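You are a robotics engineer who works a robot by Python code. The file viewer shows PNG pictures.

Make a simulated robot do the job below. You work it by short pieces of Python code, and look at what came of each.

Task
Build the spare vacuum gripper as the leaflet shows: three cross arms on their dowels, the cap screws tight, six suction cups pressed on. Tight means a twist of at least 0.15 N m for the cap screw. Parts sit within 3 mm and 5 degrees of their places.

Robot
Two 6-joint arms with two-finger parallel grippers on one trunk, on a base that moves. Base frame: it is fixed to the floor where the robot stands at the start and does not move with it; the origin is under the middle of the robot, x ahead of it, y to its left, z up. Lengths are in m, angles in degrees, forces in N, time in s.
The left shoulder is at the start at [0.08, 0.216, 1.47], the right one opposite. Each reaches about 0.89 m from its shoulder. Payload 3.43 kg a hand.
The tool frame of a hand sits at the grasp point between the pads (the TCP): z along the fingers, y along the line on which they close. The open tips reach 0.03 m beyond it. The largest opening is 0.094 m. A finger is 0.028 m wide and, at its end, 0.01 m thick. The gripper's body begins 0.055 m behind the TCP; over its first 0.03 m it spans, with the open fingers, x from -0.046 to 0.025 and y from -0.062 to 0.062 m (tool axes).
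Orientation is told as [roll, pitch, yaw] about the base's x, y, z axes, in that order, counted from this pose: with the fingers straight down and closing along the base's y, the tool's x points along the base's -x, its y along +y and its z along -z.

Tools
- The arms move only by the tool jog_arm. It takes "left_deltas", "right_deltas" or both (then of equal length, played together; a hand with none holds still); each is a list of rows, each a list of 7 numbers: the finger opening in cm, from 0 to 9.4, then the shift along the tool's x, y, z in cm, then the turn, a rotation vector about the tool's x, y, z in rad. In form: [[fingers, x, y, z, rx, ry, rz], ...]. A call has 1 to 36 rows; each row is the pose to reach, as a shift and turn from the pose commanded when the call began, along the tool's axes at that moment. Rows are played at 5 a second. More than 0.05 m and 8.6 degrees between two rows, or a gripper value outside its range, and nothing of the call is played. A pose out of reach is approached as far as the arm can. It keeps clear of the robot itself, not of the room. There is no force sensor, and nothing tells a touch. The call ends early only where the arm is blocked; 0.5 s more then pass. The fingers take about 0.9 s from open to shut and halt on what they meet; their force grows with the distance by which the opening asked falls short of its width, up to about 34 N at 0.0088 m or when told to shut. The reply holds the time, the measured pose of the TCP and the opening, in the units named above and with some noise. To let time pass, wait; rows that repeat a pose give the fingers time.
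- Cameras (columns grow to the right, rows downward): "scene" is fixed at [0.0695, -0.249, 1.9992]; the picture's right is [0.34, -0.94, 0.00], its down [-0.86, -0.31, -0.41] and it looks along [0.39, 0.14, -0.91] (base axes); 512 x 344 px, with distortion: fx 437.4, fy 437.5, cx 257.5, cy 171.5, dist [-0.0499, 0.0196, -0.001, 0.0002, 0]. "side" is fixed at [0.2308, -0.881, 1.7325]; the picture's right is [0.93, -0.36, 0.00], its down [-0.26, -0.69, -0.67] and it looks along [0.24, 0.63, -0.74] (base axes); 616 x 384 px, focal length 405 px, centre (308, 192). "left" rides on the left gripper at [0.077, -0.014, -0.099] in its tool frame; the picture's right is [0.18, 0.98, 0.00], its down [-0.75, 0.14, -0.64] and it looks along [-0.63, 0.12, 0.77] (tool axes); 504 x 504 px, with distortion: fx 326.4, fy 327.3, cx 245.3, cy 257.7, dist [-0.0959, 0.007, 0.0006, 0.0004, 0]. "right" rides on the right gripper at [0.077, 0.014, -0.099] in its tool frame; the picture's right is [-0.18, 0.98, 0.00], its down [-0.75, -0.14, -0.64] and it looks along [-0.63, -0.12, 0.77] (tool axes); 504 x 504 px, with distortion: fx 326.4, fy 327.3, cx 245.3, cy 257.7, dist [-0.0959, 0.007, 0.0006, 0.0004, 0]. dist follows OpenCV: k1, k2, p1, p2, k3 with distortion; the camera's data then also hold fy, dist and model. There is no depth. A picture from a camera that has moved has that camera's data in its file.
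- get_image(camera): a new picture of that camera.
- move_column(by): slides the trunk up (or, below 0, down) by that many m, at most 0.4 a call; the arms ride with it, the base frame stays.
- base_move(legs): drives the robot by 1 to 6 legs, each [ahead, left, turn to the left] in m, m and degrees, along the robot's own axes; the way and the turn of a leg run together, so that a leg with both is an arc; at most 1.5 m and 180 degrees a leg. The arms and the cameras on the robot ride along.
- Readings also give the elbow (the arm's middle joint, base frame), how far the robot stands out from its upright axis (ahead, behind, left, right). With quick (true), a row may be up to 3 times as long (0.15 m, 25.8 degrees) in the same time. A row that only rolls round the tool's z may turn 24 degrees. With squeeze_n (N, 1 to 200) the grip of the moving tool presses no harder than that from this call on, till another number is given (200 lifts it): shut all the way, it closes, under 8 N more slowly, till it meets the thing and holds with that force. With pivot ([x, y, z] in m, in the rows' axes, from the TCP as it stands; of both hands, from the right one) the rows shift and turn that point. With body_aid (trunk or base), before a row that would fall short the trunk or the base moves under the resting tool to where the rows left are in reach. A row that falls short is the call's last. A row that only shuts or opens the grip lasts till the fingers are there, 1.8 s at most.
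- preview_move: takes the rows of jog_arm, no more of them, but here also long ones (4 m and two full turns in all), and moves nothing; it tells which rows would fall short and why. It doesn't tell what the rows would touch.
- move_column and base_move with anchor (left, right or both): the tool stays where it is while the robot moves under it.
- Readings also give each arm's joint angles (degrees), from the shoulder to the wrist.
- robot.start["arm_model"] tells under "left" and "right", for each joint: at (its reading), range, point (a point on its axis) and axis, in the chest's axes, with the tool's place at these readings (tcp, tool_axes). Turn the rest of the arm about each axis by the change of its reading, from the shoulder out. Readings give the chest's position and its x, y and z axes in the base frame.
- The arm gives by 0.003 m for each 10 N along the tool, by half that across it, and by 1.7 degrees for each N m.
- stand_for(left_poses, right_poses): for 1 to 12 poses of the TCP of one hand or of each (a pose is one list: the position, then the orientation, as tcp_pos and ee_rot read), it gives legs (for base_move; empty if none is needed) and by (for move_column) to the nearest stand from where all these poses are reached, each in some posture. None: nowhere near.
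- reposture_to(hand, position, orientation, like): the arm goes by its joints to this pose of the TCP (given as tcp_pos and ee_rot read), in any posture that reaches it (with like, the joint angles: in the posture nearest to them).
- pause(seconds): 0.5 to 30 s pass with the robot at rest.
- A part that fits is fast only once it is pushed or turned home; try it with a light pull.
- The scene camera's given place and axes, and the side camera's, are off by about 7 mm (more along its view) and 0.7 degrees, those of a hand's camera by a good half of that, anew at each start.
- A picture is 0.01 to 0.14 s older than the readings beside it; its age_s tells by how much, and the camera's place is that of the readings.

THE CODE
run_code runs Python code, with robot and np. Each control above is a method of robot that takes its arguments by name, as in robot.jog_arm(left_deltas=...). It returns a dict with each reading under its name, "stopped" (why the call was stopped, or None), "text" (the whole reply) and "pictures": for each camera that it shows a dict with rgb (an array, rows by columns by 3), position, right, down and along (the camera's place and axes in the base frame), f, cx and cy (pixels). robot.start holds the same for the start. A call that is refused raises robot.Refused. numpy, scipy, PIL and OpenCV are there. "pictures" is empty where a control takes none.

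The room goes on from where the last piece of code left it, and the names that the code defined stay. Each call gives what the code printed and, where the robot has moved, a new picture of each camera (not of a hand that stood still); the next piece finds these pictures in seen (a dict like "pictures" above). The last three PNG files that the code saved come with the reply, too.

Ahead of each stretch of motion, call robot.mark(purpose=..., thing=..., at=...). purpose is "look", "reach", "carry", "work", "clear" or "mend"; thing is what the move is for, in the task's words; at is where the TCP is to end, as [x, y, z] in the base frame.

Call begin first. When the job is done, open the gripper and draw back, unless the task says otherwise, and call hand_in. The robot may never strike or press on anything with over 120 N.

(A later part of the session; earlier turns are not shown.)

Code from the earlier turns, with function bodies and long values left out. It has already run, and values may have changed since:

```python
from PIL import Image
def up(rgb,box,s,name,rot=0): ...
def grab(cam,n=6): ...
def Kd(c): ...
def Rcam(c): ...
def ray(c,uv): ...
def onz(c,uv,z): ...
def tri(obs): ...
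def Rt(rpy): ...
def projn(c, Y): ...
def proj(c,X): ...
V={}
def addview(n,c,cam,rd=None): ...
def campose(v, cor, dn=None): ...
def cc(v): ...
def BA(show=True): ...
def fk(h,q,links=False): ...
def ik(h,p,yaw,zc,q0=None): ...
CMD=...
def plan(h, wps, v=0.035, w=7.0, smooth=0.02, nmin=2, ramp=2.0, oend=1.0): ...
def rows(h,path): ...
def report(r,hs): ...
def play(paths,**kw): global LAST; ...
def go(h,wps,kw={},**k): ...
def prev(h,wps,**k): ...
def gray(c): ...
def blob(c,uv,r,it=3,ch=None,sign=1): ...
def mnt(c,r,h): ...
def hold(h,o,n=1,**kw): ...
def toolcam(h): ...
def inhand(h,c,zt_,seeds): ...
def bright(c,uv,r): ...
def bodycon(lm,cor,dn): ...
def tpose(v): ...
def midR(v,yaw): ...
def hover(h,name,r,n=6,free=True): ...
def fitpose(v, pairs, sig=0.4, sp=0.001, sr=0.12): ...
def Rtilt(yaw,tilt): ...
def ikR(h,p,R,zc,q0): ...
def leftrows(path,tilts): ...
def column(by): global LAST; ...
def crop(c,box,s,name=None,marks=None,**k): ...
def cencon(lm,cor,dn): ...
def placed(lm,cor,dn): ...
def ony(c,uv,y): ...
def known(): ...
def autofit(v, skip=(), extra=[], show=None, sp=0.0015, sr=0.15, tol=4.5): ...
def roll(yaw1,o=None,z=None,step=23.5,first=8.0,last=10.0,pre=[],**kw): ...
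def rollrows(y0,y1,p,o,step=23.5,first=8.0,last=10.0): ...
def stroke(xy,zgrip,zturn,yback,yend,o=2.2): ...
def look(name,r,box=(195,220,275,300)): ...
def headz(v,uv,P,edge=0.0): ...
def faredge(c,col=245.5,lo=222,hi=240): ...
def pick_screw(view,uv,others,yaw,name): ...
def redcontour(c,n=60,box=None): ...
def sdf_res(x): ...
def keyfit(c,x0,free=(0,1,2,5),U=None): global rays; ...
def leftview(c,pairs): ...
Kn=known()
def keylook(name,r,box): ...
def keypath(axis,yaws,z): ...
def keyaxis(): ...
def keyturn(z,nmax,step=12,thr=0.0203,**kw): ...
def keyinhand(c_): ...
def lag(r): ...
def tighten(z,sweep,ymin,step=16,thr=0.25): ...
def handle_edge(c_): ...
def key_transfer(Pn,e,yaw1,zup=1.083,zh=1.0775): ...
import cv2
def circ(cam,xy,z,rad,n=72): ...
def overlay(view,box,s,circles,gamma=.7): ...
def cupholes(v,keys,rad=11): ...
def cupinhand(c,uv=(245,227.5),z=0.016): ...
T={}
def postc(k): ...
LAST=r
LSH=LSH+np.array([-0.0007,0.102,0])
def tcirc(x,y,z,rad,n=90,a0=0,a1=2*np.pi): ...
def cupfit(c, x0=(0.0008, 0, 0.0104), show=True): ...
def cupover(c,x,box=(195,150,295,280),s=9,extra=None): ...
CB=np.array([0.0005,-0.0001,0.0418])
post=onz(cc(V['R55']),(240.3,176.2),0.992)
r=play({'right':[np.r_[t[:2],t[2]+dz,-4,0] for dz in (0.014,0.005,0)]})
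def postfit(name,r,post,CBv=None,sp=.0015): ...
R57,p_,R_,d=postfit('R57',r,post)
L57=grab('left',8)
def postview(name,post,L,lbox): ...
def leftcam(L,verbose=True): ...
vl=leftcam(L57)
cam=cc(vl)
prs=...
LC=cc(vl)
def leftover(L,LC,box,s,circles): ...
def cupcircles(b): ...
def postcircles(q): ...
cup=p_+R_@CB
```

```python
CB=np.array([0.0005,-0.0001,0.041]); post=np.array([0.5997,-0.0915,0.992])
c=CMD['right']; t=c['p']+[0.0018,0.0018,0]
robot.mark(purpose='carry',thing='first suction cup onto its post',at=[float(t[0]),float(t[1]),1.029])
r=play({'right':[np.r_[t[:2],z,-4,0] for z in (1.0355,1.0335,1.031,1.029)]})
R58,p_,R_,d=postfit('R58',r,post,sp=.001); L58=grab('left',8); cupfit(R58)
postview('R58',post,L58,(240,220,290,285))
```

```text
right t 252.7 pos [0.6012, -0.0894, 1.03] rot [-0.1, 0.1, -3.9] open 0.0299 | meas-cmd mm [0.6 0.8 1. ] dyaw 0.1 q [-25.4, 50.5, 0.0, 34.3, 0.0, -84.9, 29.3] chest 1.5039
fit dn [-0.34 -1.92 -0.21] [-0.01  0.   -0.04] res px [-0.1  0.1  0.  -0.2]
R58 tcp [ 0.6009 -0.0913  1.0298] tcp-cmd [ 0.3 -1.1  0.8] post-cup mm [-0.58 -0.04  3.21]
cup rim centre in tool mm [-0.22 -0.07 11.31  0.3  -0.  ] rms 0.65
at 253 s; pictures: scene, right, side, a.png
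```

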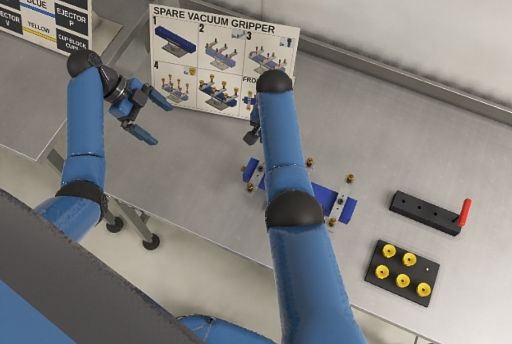

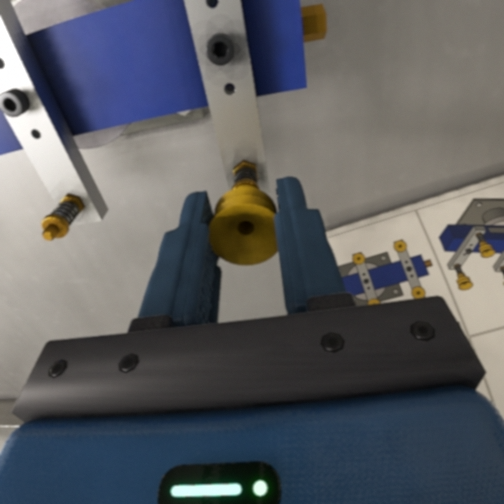

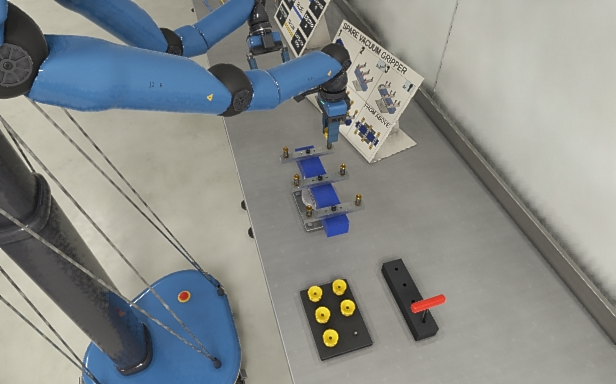

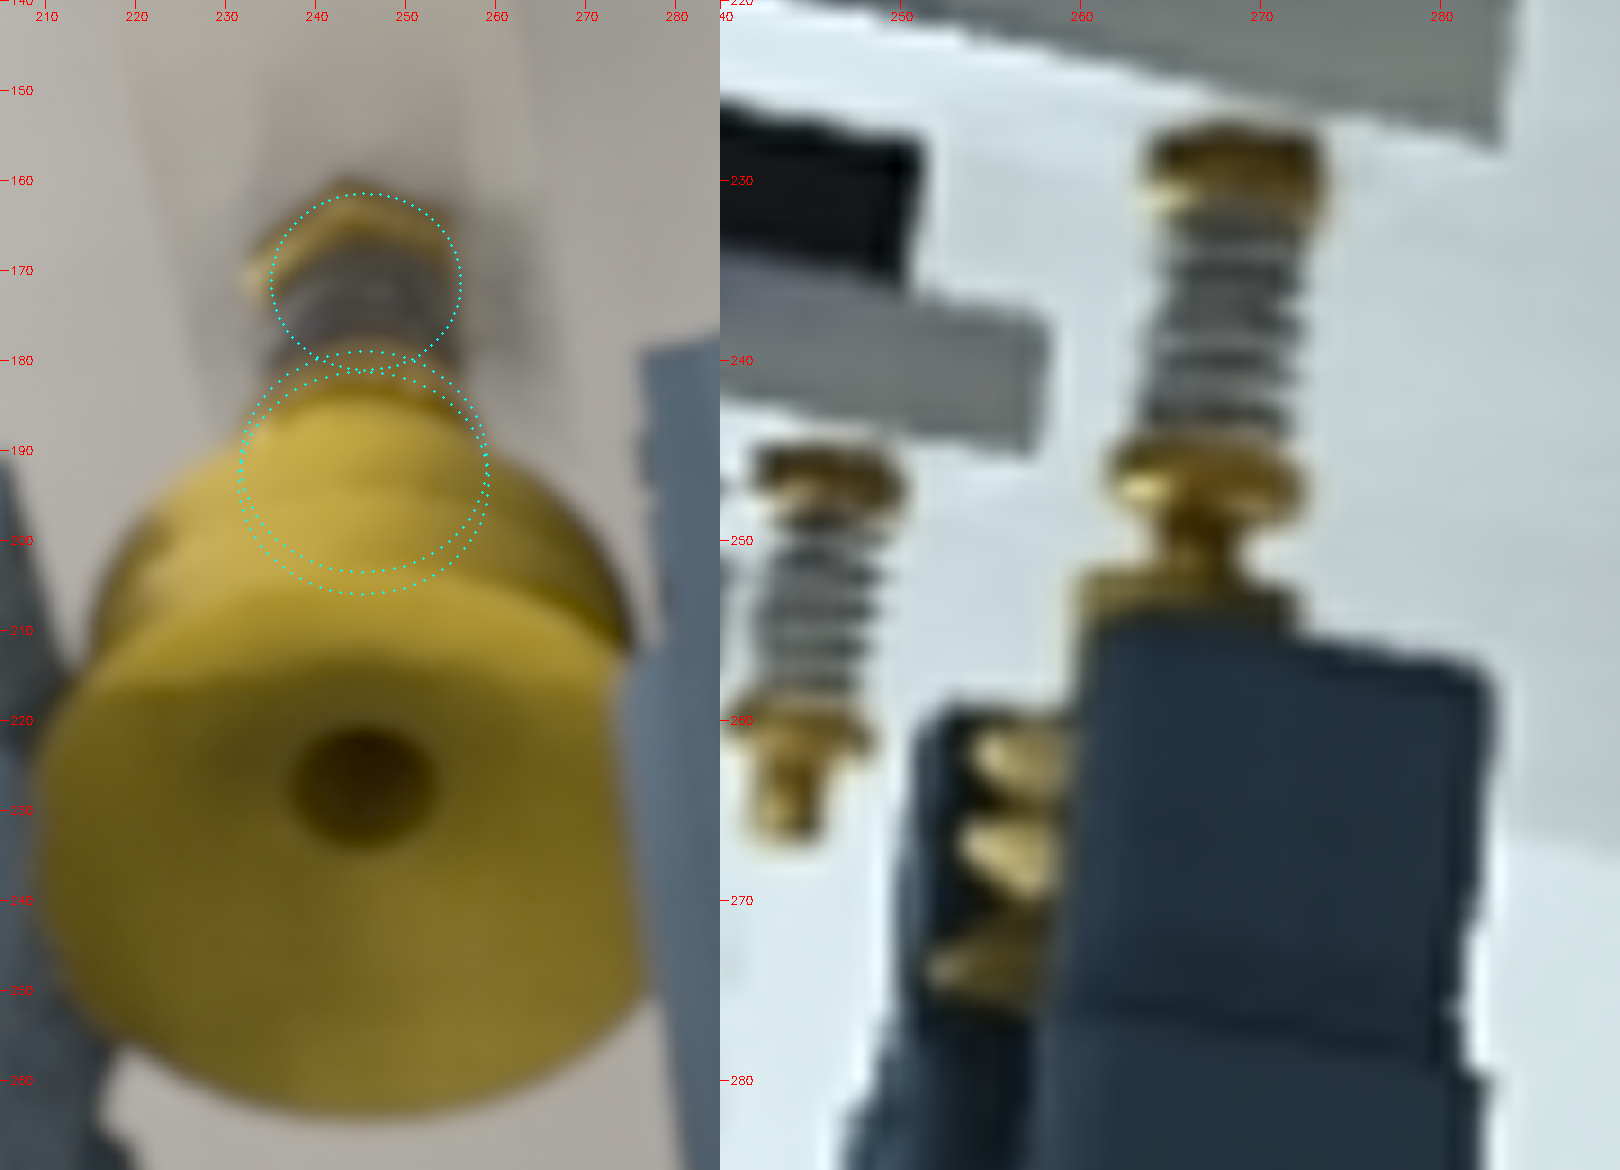

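```python
t=CMD['right']['p'].copy()
robot.mark(purpose='work',thing='press first suction cup home',at=[float(t[0]),float(t[1]),1.017])
r=play({'right':[np.r_[t[:2],z,-4,0] for z in (1.026,1.023,1.020,1.017)]})
R59,p_,R_,d=postfit('R59',r,post,sp=.001); L59=grab('left',8); cupfit(R59)
postview('R59',post,L59,(240,220,290,285))
```

```text
right t 253.7 pos [0.6002, -0.0905, 1.0248] rot [0.1, -0.1, -4.0] open 0.0299 | meas-cmd mm [-0.4 -0.3  7.8] dyaw 0.0 q [-25.3, 51.9, 0.0, 30.0, 0.0, -81.9, 29.3] chest 1.5034
fit dn [ 0.82 -1.11 -0.64] [ 0.02 -0.03  0.01] res px [-0.2  0.1  0.1 -0.1]
R59 tcp [ 0.601  -0.0916  1.0242] tcp-cmd [ 0.4 -1.4  7.2] post-cup mm [-0.92  0.09  8.85]
cup rim centre in tool mm [-0.39 -0.11 11.49  0.3  -0.01] rms 0.68
at 254 s; pictures: scene, right, side, a.png
```

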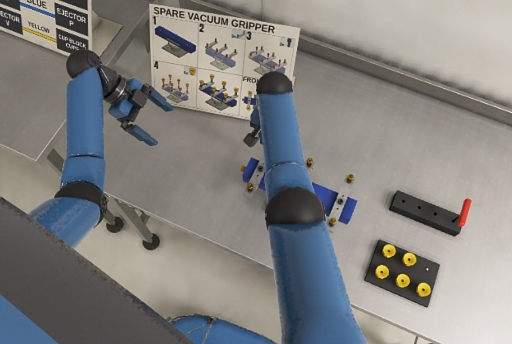

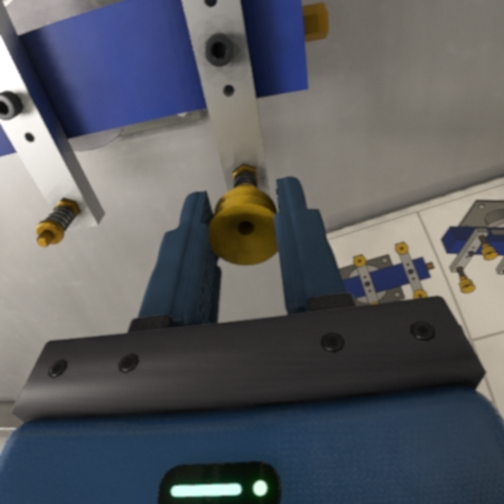

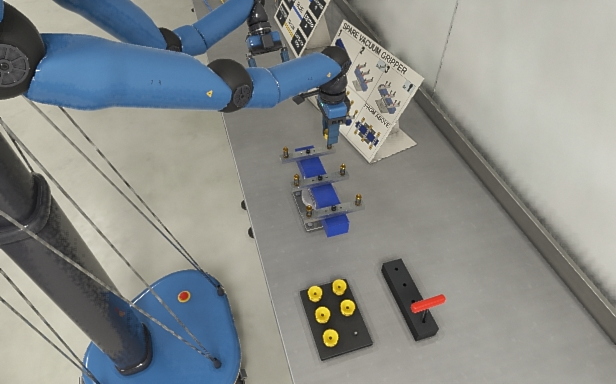

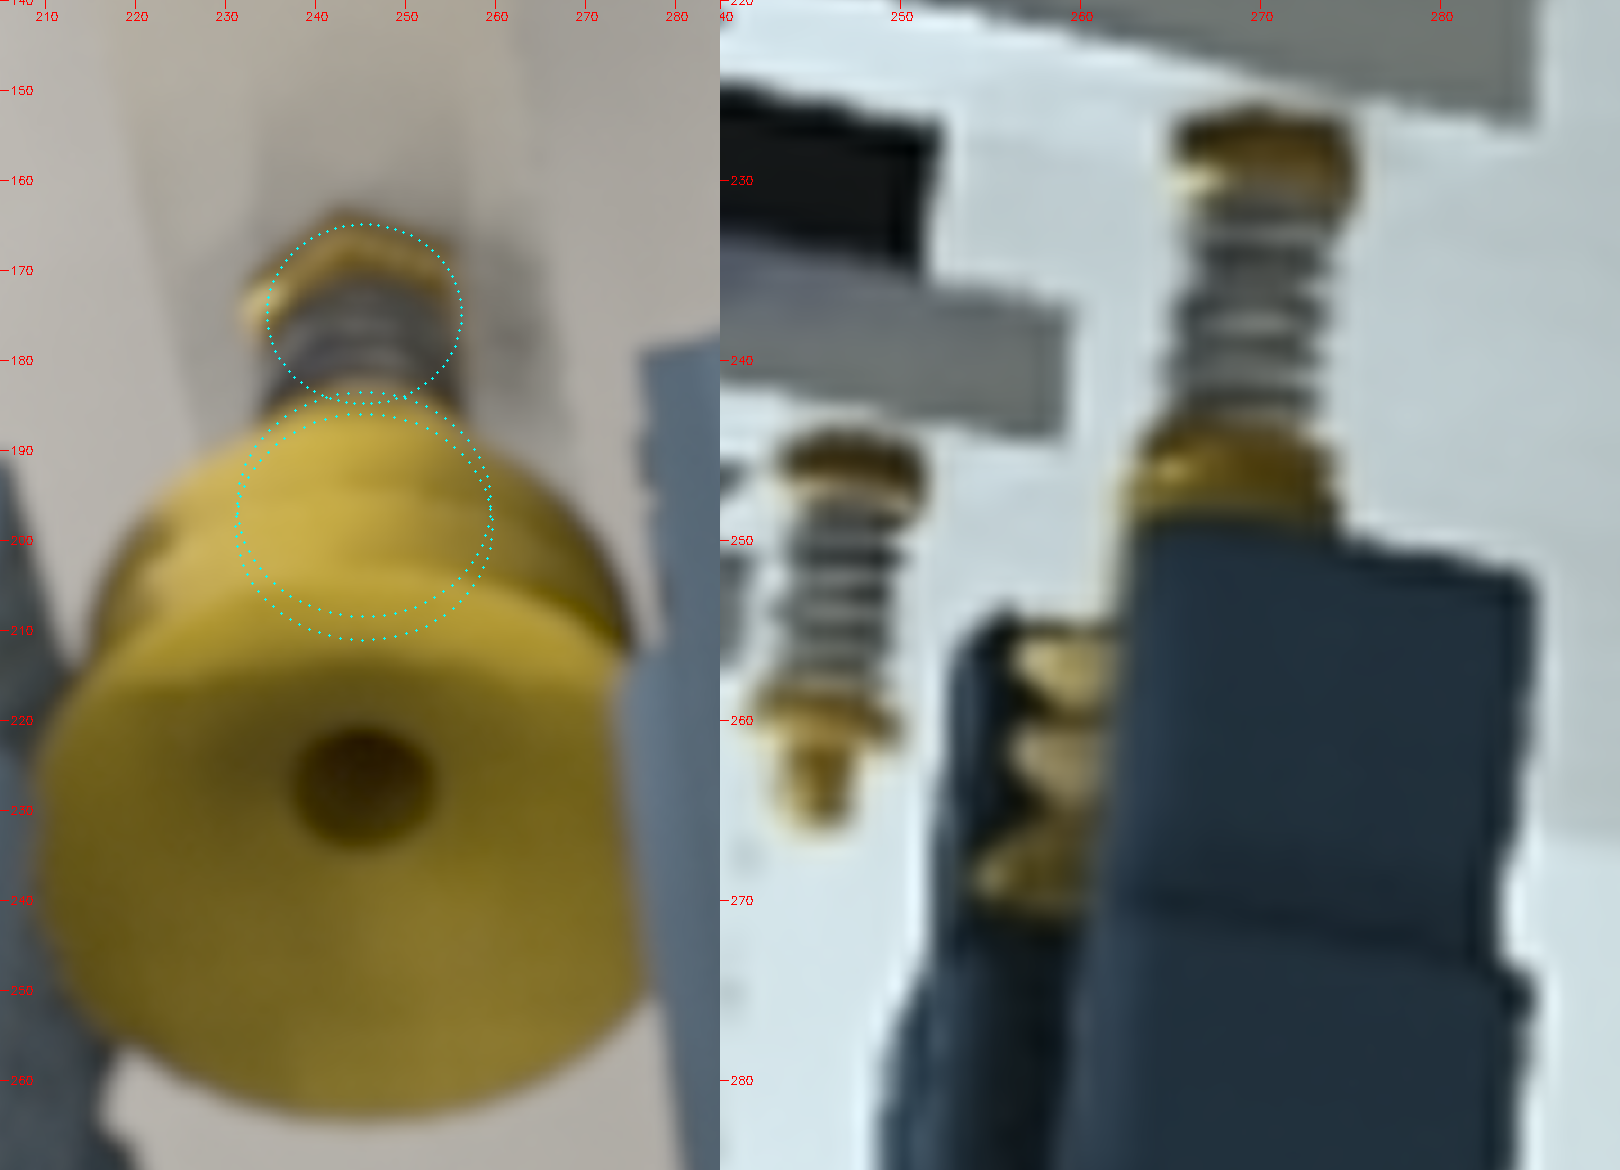

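```python
robot.mark(purpose='work',thing='light pull on first suction cup',at=[float(t[0]),float(t[1]),1.027])
r=play({'right':[np.r_[t[:2],z,-4,0] for z in (1.022,1.027)]})
R60,p_,R_,d=postfit('R60',r,post,sp=.001); L60=grab('left',8); cupfit(R60)
Image.fromarray(np.hstack([crop(L,(245,220,290,285),13,grid=10) for L in (L58,L59,L60)])).save('a.png')
```

```text
right t 254.6 pos [0.6003, -0.0911, 1.0265] rot [0.0, 0.2, -4.1] open 0.0299 | meas-cmd mm [-0.3 -0.9 -0.5] dyaw -0.1 q [-25.3, 50.7, 0.0, 33.3, 0.1, -84.1, 29.2] chest 1.5024
fit dn [ 1.4  -0.36 -0.09] [-0.   -0.03  0.05] res px [-0.1  0.   0.1  0.1]
R60 tcp [ 0.6017 -0.0915  1.0264] tcp-cmd [ 1.1 -1.3 -0.6] post-cup mm [-1.38  0.02  6.59]
cup rim centre in tool mm [-0.33 -0.1  11.43  0.31 -0.  ] rms 0.86
at 255 s; pictures: scene, right, side, a.png
```

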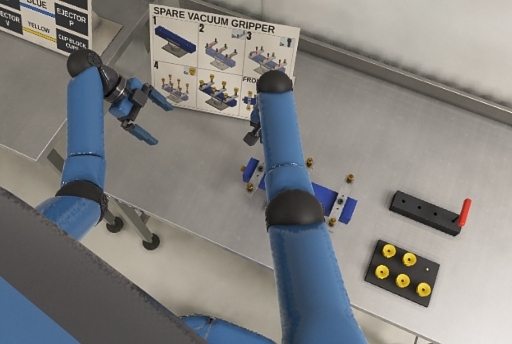

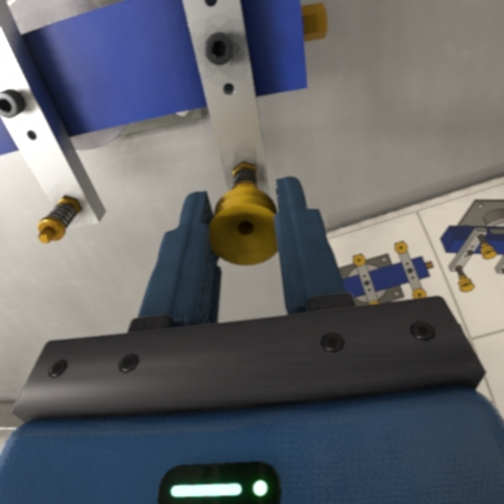

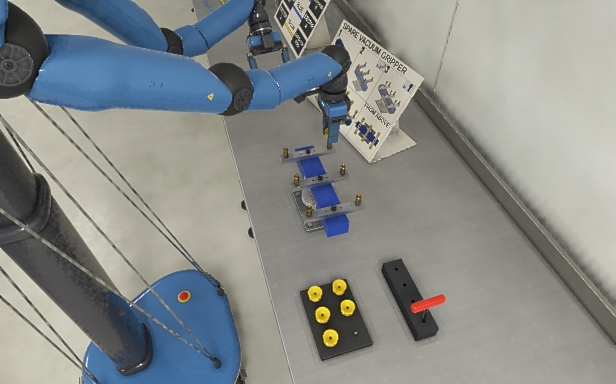

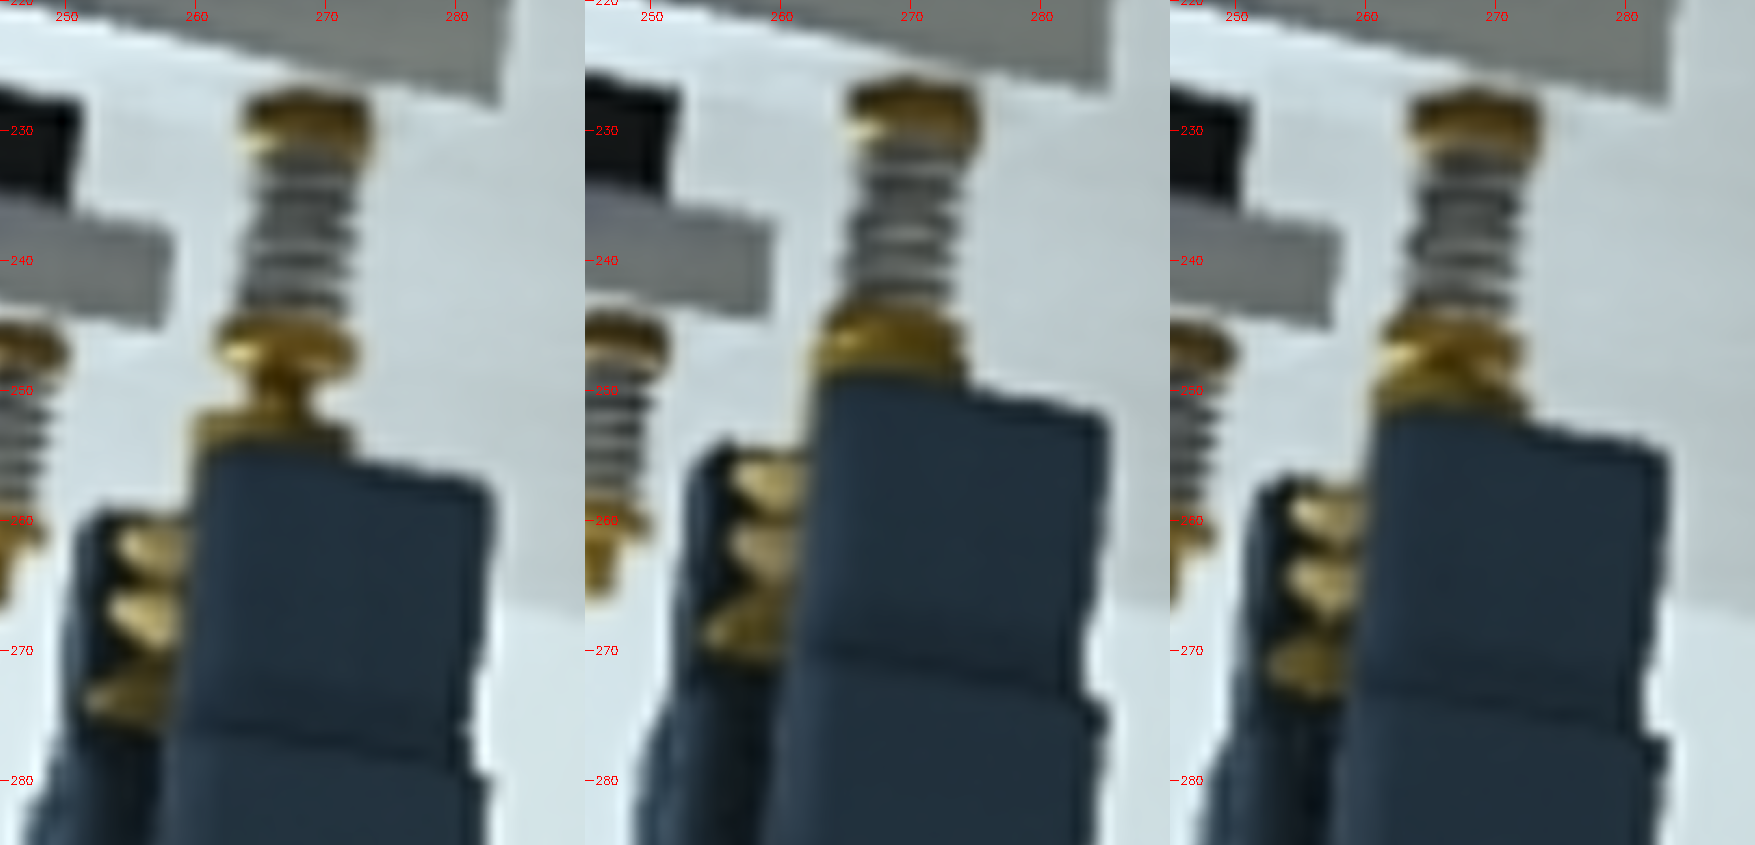

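```python
path=[np.r_[t[:2],z,-4,0] for z in (1.022,1.018,1.015,1.013)]
print(robot.preview_move(right_deltas=rows('right',path+[np.r_[t[:2],z,-4,0] for z in (1.011,1.009,1.007,1.005)]))['text'])
robot.mark(purpose='work',thing='press first suction cup home',at=[float(t[0]),float(t[1]),1.013])
r=play({'right':path})
R61,p_,R_,d=postfit('R61',r,post,sp=.001); L61=grab('left',8); cupfit(R61)
Image.fromarray(np.hstack([crop(L,(245,220,290,285),13,grid=10) for L in (L59,L60,L61)])).save('a.png')
```

```text
every row is in reach
right t 255.6 pos [0.6004, -0.0906, 1.0247] rot [-0.1, 0.0, -4.0] open 0.0299 | meas-cmd mm [-0.2 -0.4 11.7] dyaw 0.0 q [-25.3, 52.8, 0.0, 28.1, -0.1, -81.2, 29.3] chest 1.5043
fit dn [ 0.99 -0.91 -0.6 ] [ 0.02 -0.04 -0.  ] res px [-0.1  0.1  0.1 -0.1]
R61 tcp [ 0.6014 -0.0915  1.0241] tcp-cmd [ 0.8 -1.3 11.1] post-cup mm [-1.21  0.13  8.9 ]
cup rim centre in tool mm [-0.2  -0.13 11.45  0.28  0.  ] rms 0.73
at 256 s; pictures: scene, right, side, a.png
```

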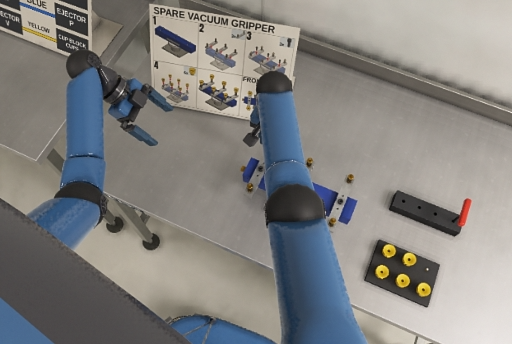

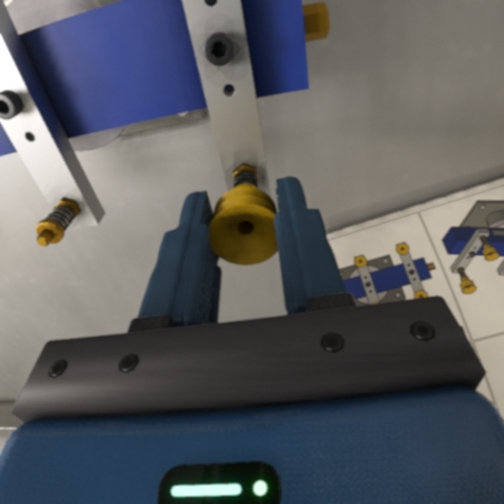

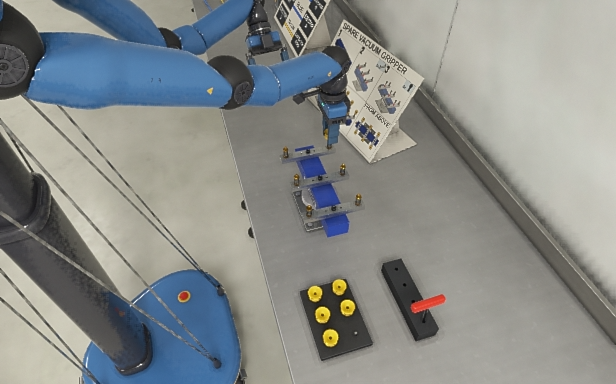

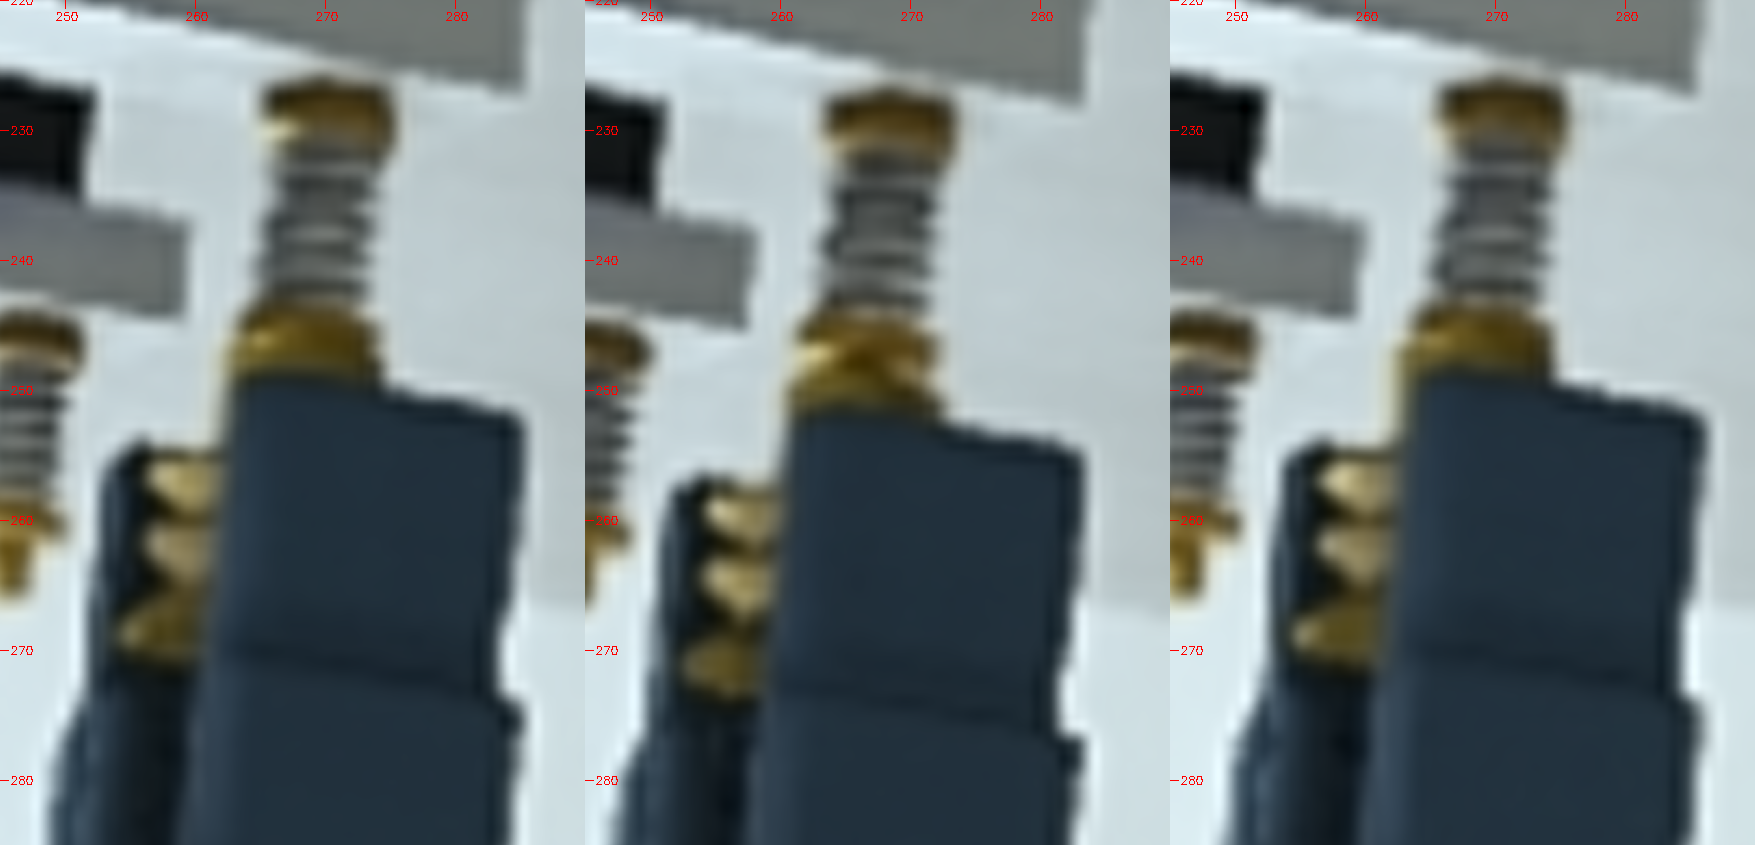

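```python
robot.mark(purpose='work',thing='light pull on first suction cup',at=[float(t[0]),float(t[1]),1.026])
r=play({'right':[np.r_[t[:2],z,-4,0] for z in (1.020,1.026)]})
R62,p_,R_,d=postfit('R62',r,post,sp=.001); L62=grab('left',8); cupfit(R62)
a=np.hstack([crop(L,(245,220,290,285),10,grid=10) for L in (L59,L60,L61,L62)])
b=np.hstack([crop(L,(222,152,267,200),10,grid=10,gamma=.7) for L in (R59,R60,R61,R62)])
Image.fromarray(np.vstack([a,b])).save('a.png')
```

```text
right t 256.4 pos [0.6008, -0.0913, 1.0275] rot [0.0, 0.1, -4.0] open 0.0299 | meas-cmd mm [ 0.2 -1.1  1.5] dyaw 0.0 q [-25.3, 50.7, 0.0, 33.2, 0.0, -84.1, 29.3] chest 1.5043
fit dn [ 0.55 -0.33 -0.21] [ 0.01 -0.02  0.01] res px [-0.1  0.   0.1 -0. ]
R62 tcp [ 0.6013 -0.0916  1.0273] tcp-cmd [ 0.8 -1.4  1.3] post-cup mm [-1.08  0.19  5.71]
cup rim centre in tool mm [-0.19 -0.09 11.46  0.27  0.01] rms 0.83
at 256 s; pictures: scene, right, side, a.png
```

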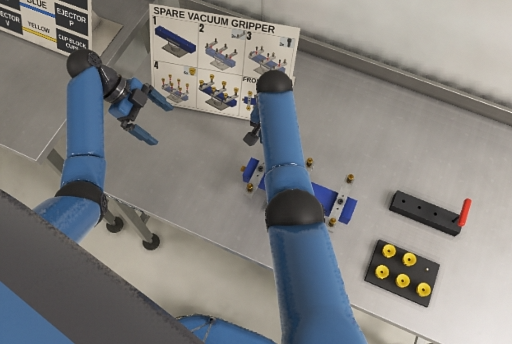

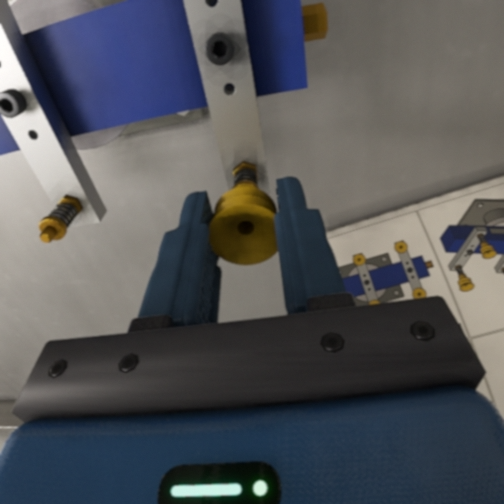

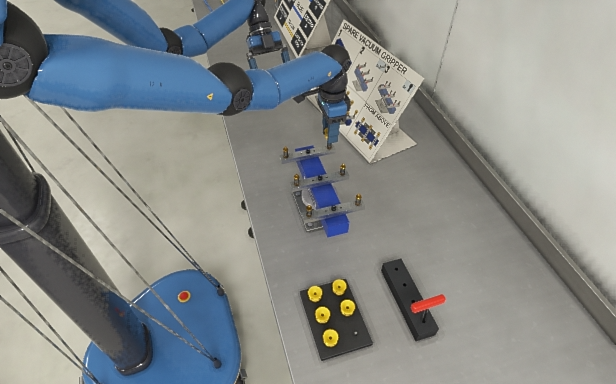

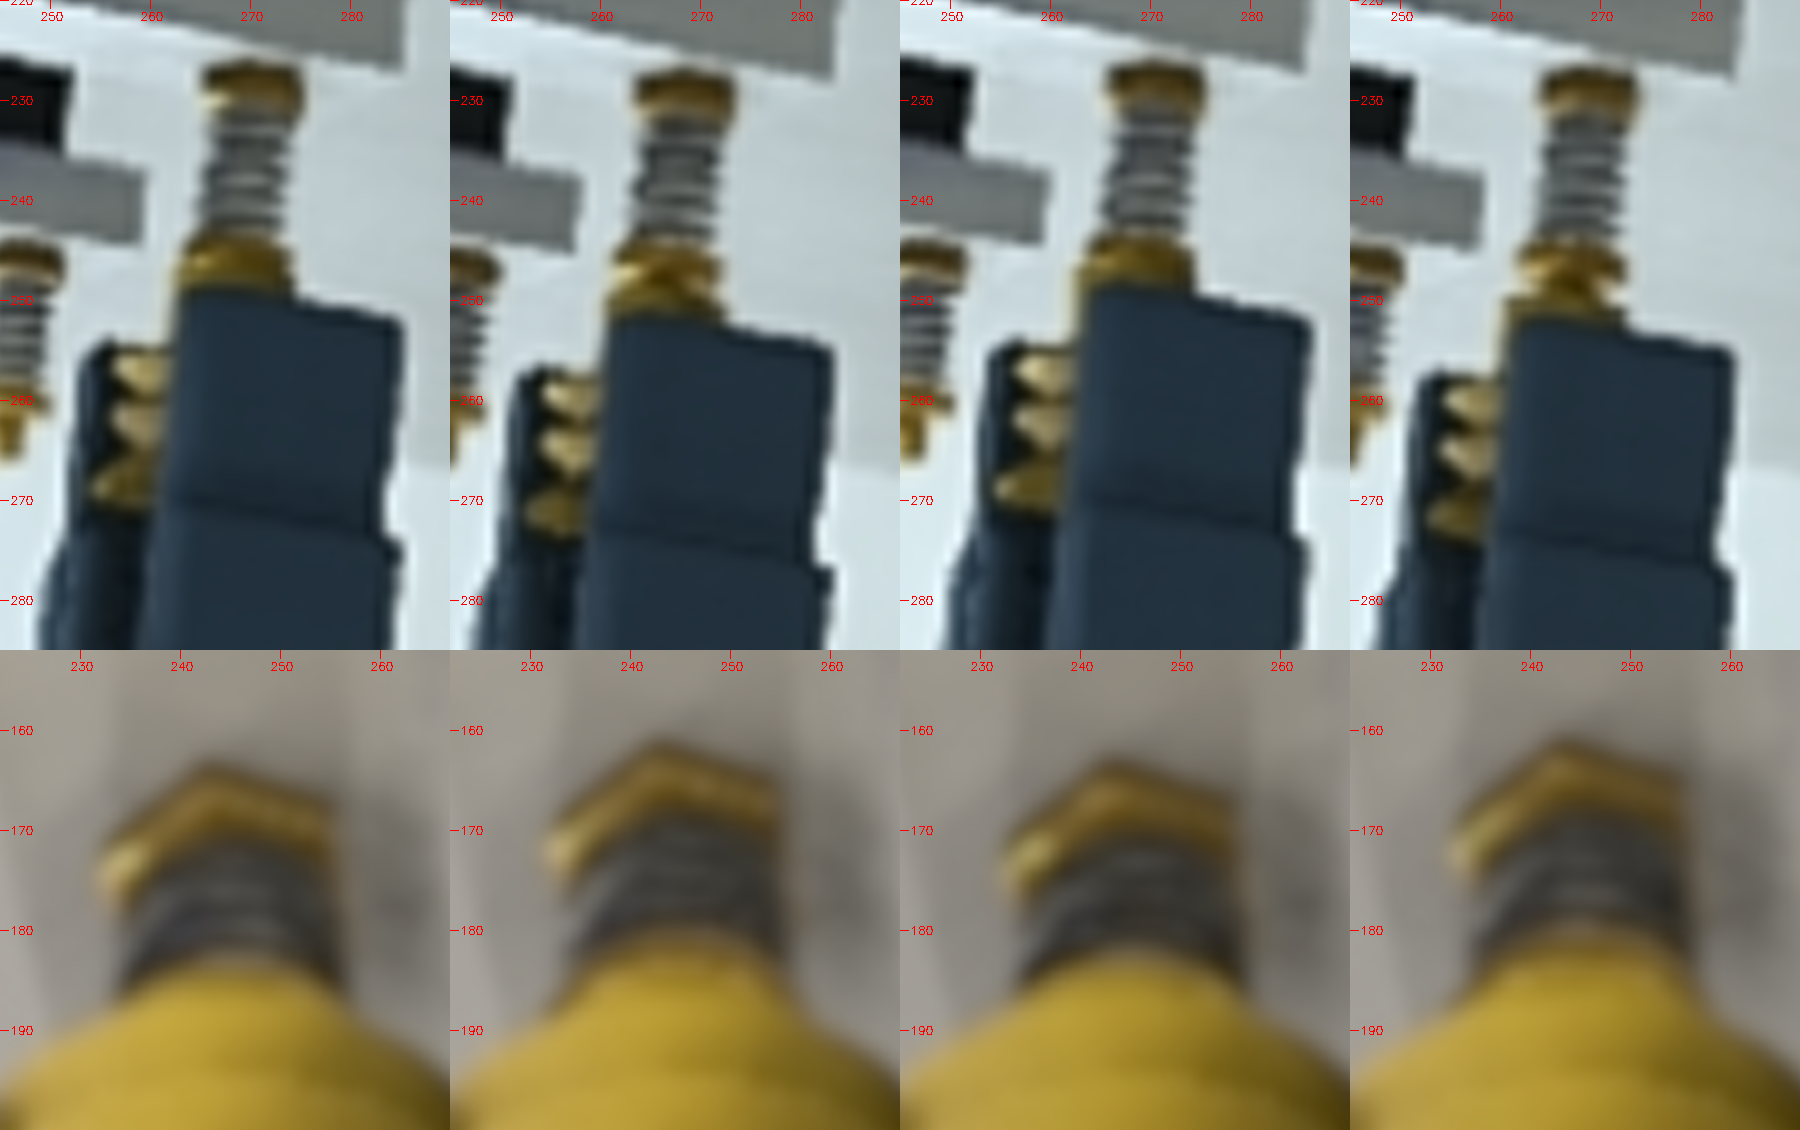

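```python
robot.mark(purpose='work',thing='press first suction cup home',at=[float(t[0]),float(t[1]),1.014])
r=play({'right':[np.r_[t[:2]-[0.0005,0],z,-4,0] for z in (1.021,1.017,1.014,1.014,1.018,1.0215)]})
R63,p_,R_,d=postfit('R63',r,post,sp=.001); L63=grab('left',8); cupfit(R63)
robot.mark(purpose='work',thing='light pull on first suction cup',at=[float(t[0]),float(t[1]),1.028])
r=play({'right':[np.r_[t[:2]-[0.0005,0],z,-4,0] for z in (1.0215,1.0215,1.0225,1.025,1.028)]},squeeze_n=2)
R64,p_,R_,d=postfit('R64',r,post,sp=.001); L64=grab('left',8); cupfit(R64)
a=np.hstack([crop(L,(245,220,290,285),10,grid=10) for L in (L61,L62,L63,L64)])
b=np.hstack([crop(L,(200,152,290,270),5,grid=10,gamma=.7) for L in (R61,R62,R63,R64)])
Image.fromarray(np.vstack([a,b])).save('a.png')
```

```text
right t 257.8 pos [0.6008, -0.0909, 1.0245] rot [-0.1, 0.1, -4.0] open 0.0299 | meas-cmd mm [ 0.7 -0.7  3. ] dyaw 0.0 q [-25.3, 51.1, 0.0, 32.0, 0.0, -83.2, 29.3] chest 1.5026
fit dn [ 0.69 -0.71 -0.46] [ 0.01 -0.03  0.01] res px [-0.1  0.1  0.1 -0. ]
R63 tcp [ 0.6015 -0.0916  1.024 ] tcp-cmd [ 1.4 -1.4  2.5] post-cup mm [-1.23  0.23  8.96]
cup rim centre in tool mm [-0.2  -0.1  11.47  0.27  0.  ] rms 0.75
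right t 259.2 pos [0.5998, -0.0911, 1.0287] rot [-0.1, 0.1, -4.0] open 0.0313 | meas-cmd mm [-0.3 -0.9  0.7] dyaw 0.0 q [-25.4, 50.1, 0.0, 34.8, 0.0, -85.0, 29.3] chest 1.5028
fit dn [ 0.68 -0.67  0.18] [-0.02 -0.02  0.01] res px [-0.   0.1 -0.  -0. ]
R64 tcp [ 0.6005 -0.0918  1.0289] tcp-cmd [ 0.4 -1.6  0.9] post-cup mm [-0.21  0.42  4.12]
cup rim centre in tool mm [-0.38 -0.04 11.23  0.32 -0.02] rms 0.61
at 259 s; pictures: scene, side, a.png
```

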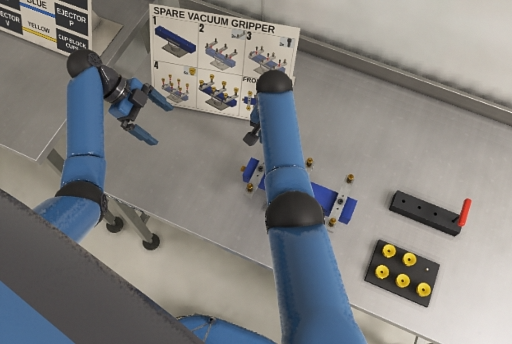

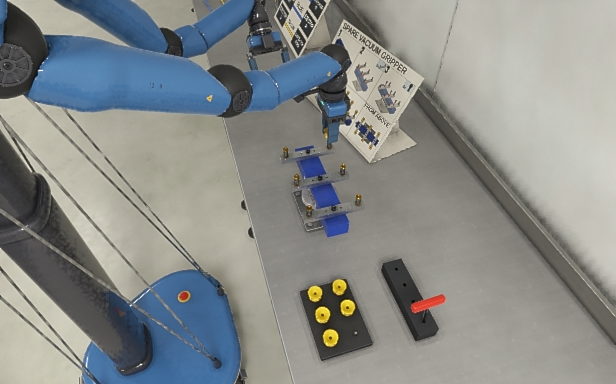

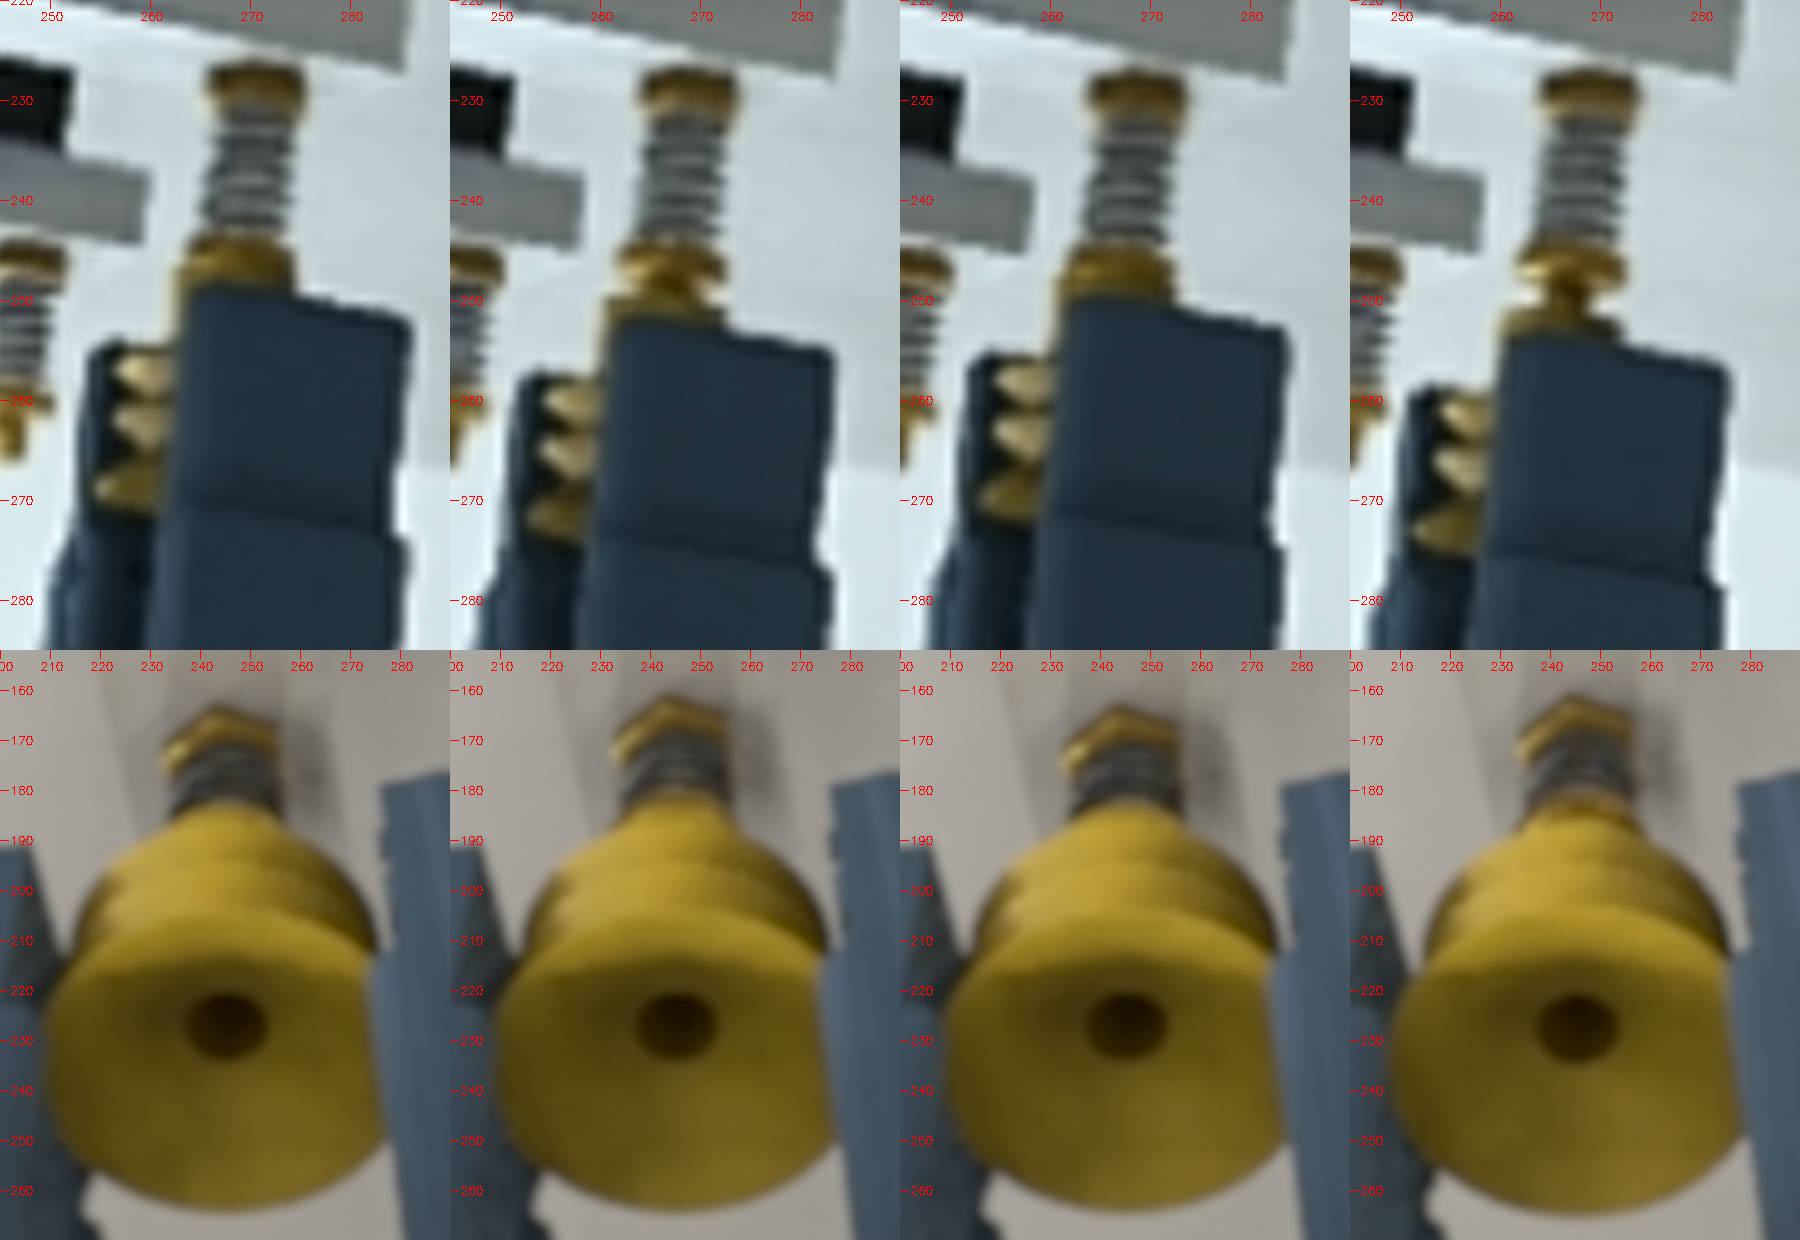

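```python
L=grab('left',12); R_=grab('right',12)
a=crop(L,(420,90,504,210),9,grid=10); b=crop(R_,(420,185,504,305),9,grid=10,gamma=.8)
Image.fromarray(np.hstack([a,b])).save('a.png')
# find earlier views that show the leaflet large
for k,v in V.items():
    try:
        cam=cc(v); X=np.array([0.76,0.02,0.93]); d=(X-cam['position']); z=d@cam['along']; uv=proj(cam,X)[0]
        if z>0 and 0<uv[0]<504 and 0<uv[1]<330: print(k,np.round(z,2),np.round(uv))
    except Exception as e: pass
```

```text
S 1.27 [252.  96.]
D 1.29 [361. 120.]
L0 0.42 [308. 213.]
L1 0.31 [387. 310.]
L20 0.48 [344. 265.]
S2 1.27 [252.  96.]
R37 0.32 [ 38. 261.]
R38 0.32 [ 36. 267.]
R54 0.29 [501. 252.]
R55 0.31 [396. 273.]
R56 0.29 [408. 287.]
R57 0.29 [408. 287.]
R58 0.29 [409. 293.]
R59 0.28 [411. 296.]
R60 0.28 [411. 295.]
R61 0.28 [412. 297.]
R62 0.28 [411. 294.]
R63 0.28 [412. 297.]
R64 0.29 [410. 294.]
at 259 s; pictures: a.png
```

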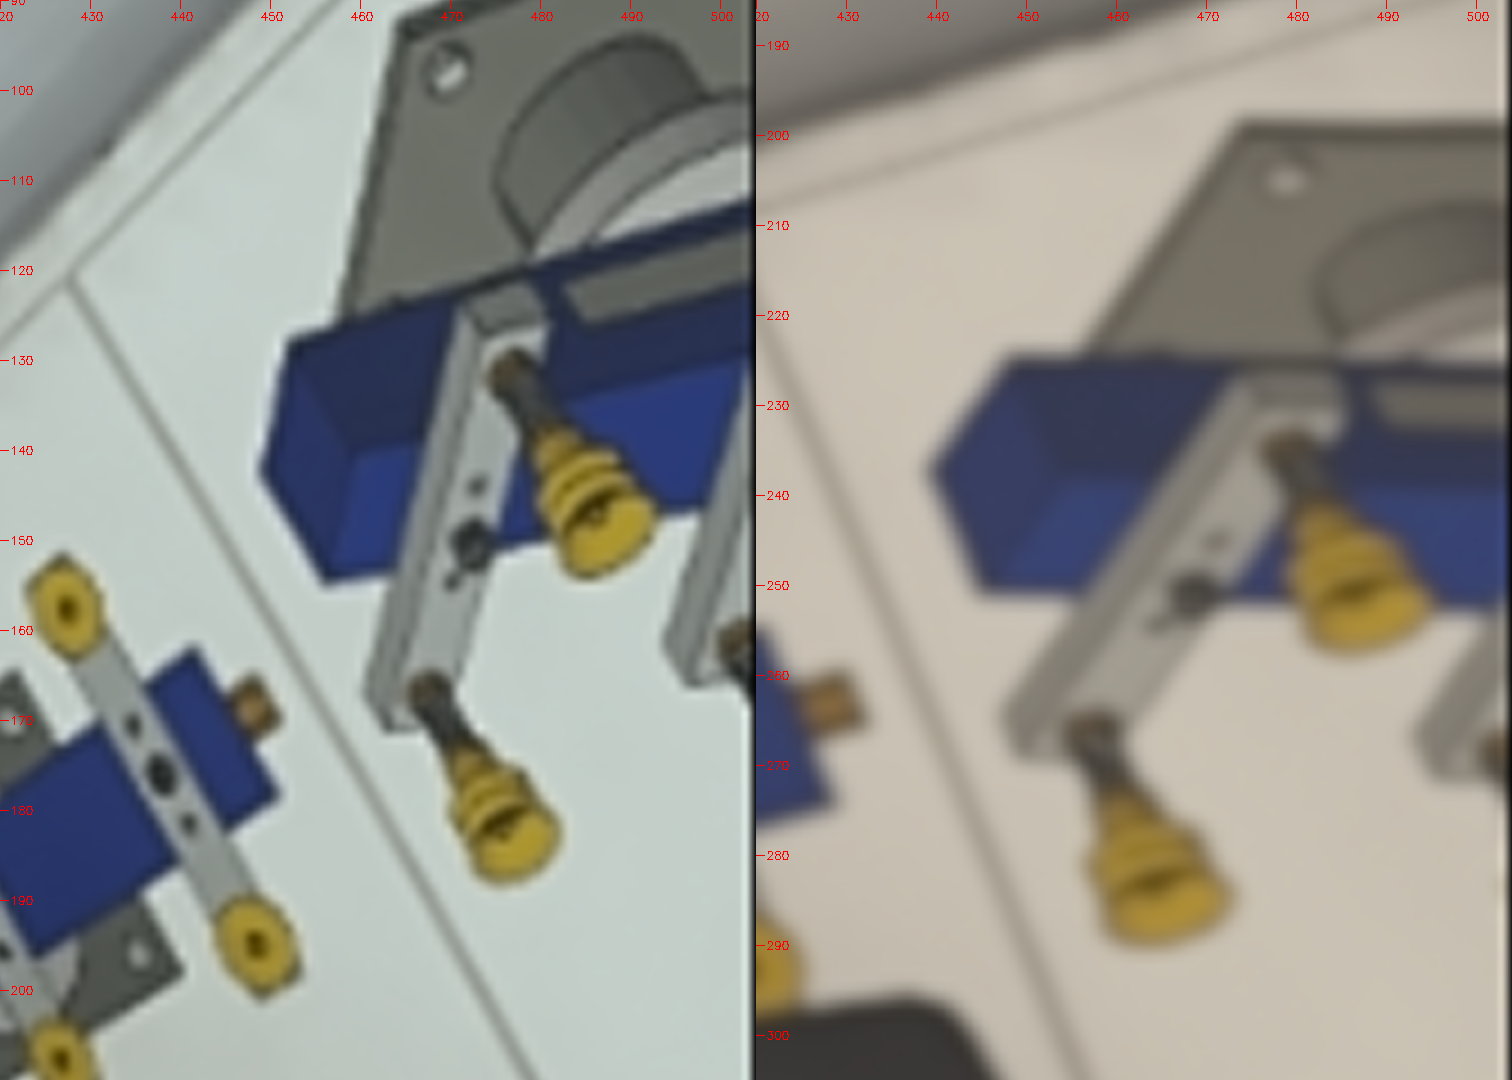

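```python
print(list(V.keys()))
def grabv(k): return V[k]['c']
S_=grab('scene',16)
a=crop(S_,(145,0,305,130),11)
Image.fromarray(a).save('a.png')
ims=[np.array(Image.fromarray(V[k]['c']['rgb']).rotate(180)) for k in ('L0','L1','L20')]
Image.fromarray(np.hstack(ims)).save('b.png')
```

```text
['S', 'D', 'L0', 'R0', 'L1', 'L2', 'L3', 'L4', 'L5', 'L6', 'L7', 'L8', 'L9', 'L10', 'L11', 'L12', 'L13', 'L14', 'L15', 'L16', 'R1', 'R2', 'R3', 'R4', 'R5', 'R6', 'R7', 'R8', 'R9', 'L20', 'R10', 'L21', 'S2', 'R11', 'R12', 'R13', 'R14', 'R15', 'R16', 'R17', 'R18', 'R19', 'R20', 'R21', 'R22', 'R23', 'R24', 'R25', 'R26', 'R27', 'R28', 'R29', 'R30', 'R31', 'R32', 'R33', 'R34', 'R35', 'R36', 'R37', 'R38', 'R39', 'R40', 'R41', 'R42', 'R43', 'R44', 'R45', 'R46', 'R47', 'R48', 'R49', 'R50', 'R51', 'R52', 'R53', 'R54', 'R55', 'R56', 'R57', 'R58', 'R59', 'R60', 'R61', 'R62', 'R63', 'R64']
at 259 s; pictures: a.png, b.png
```

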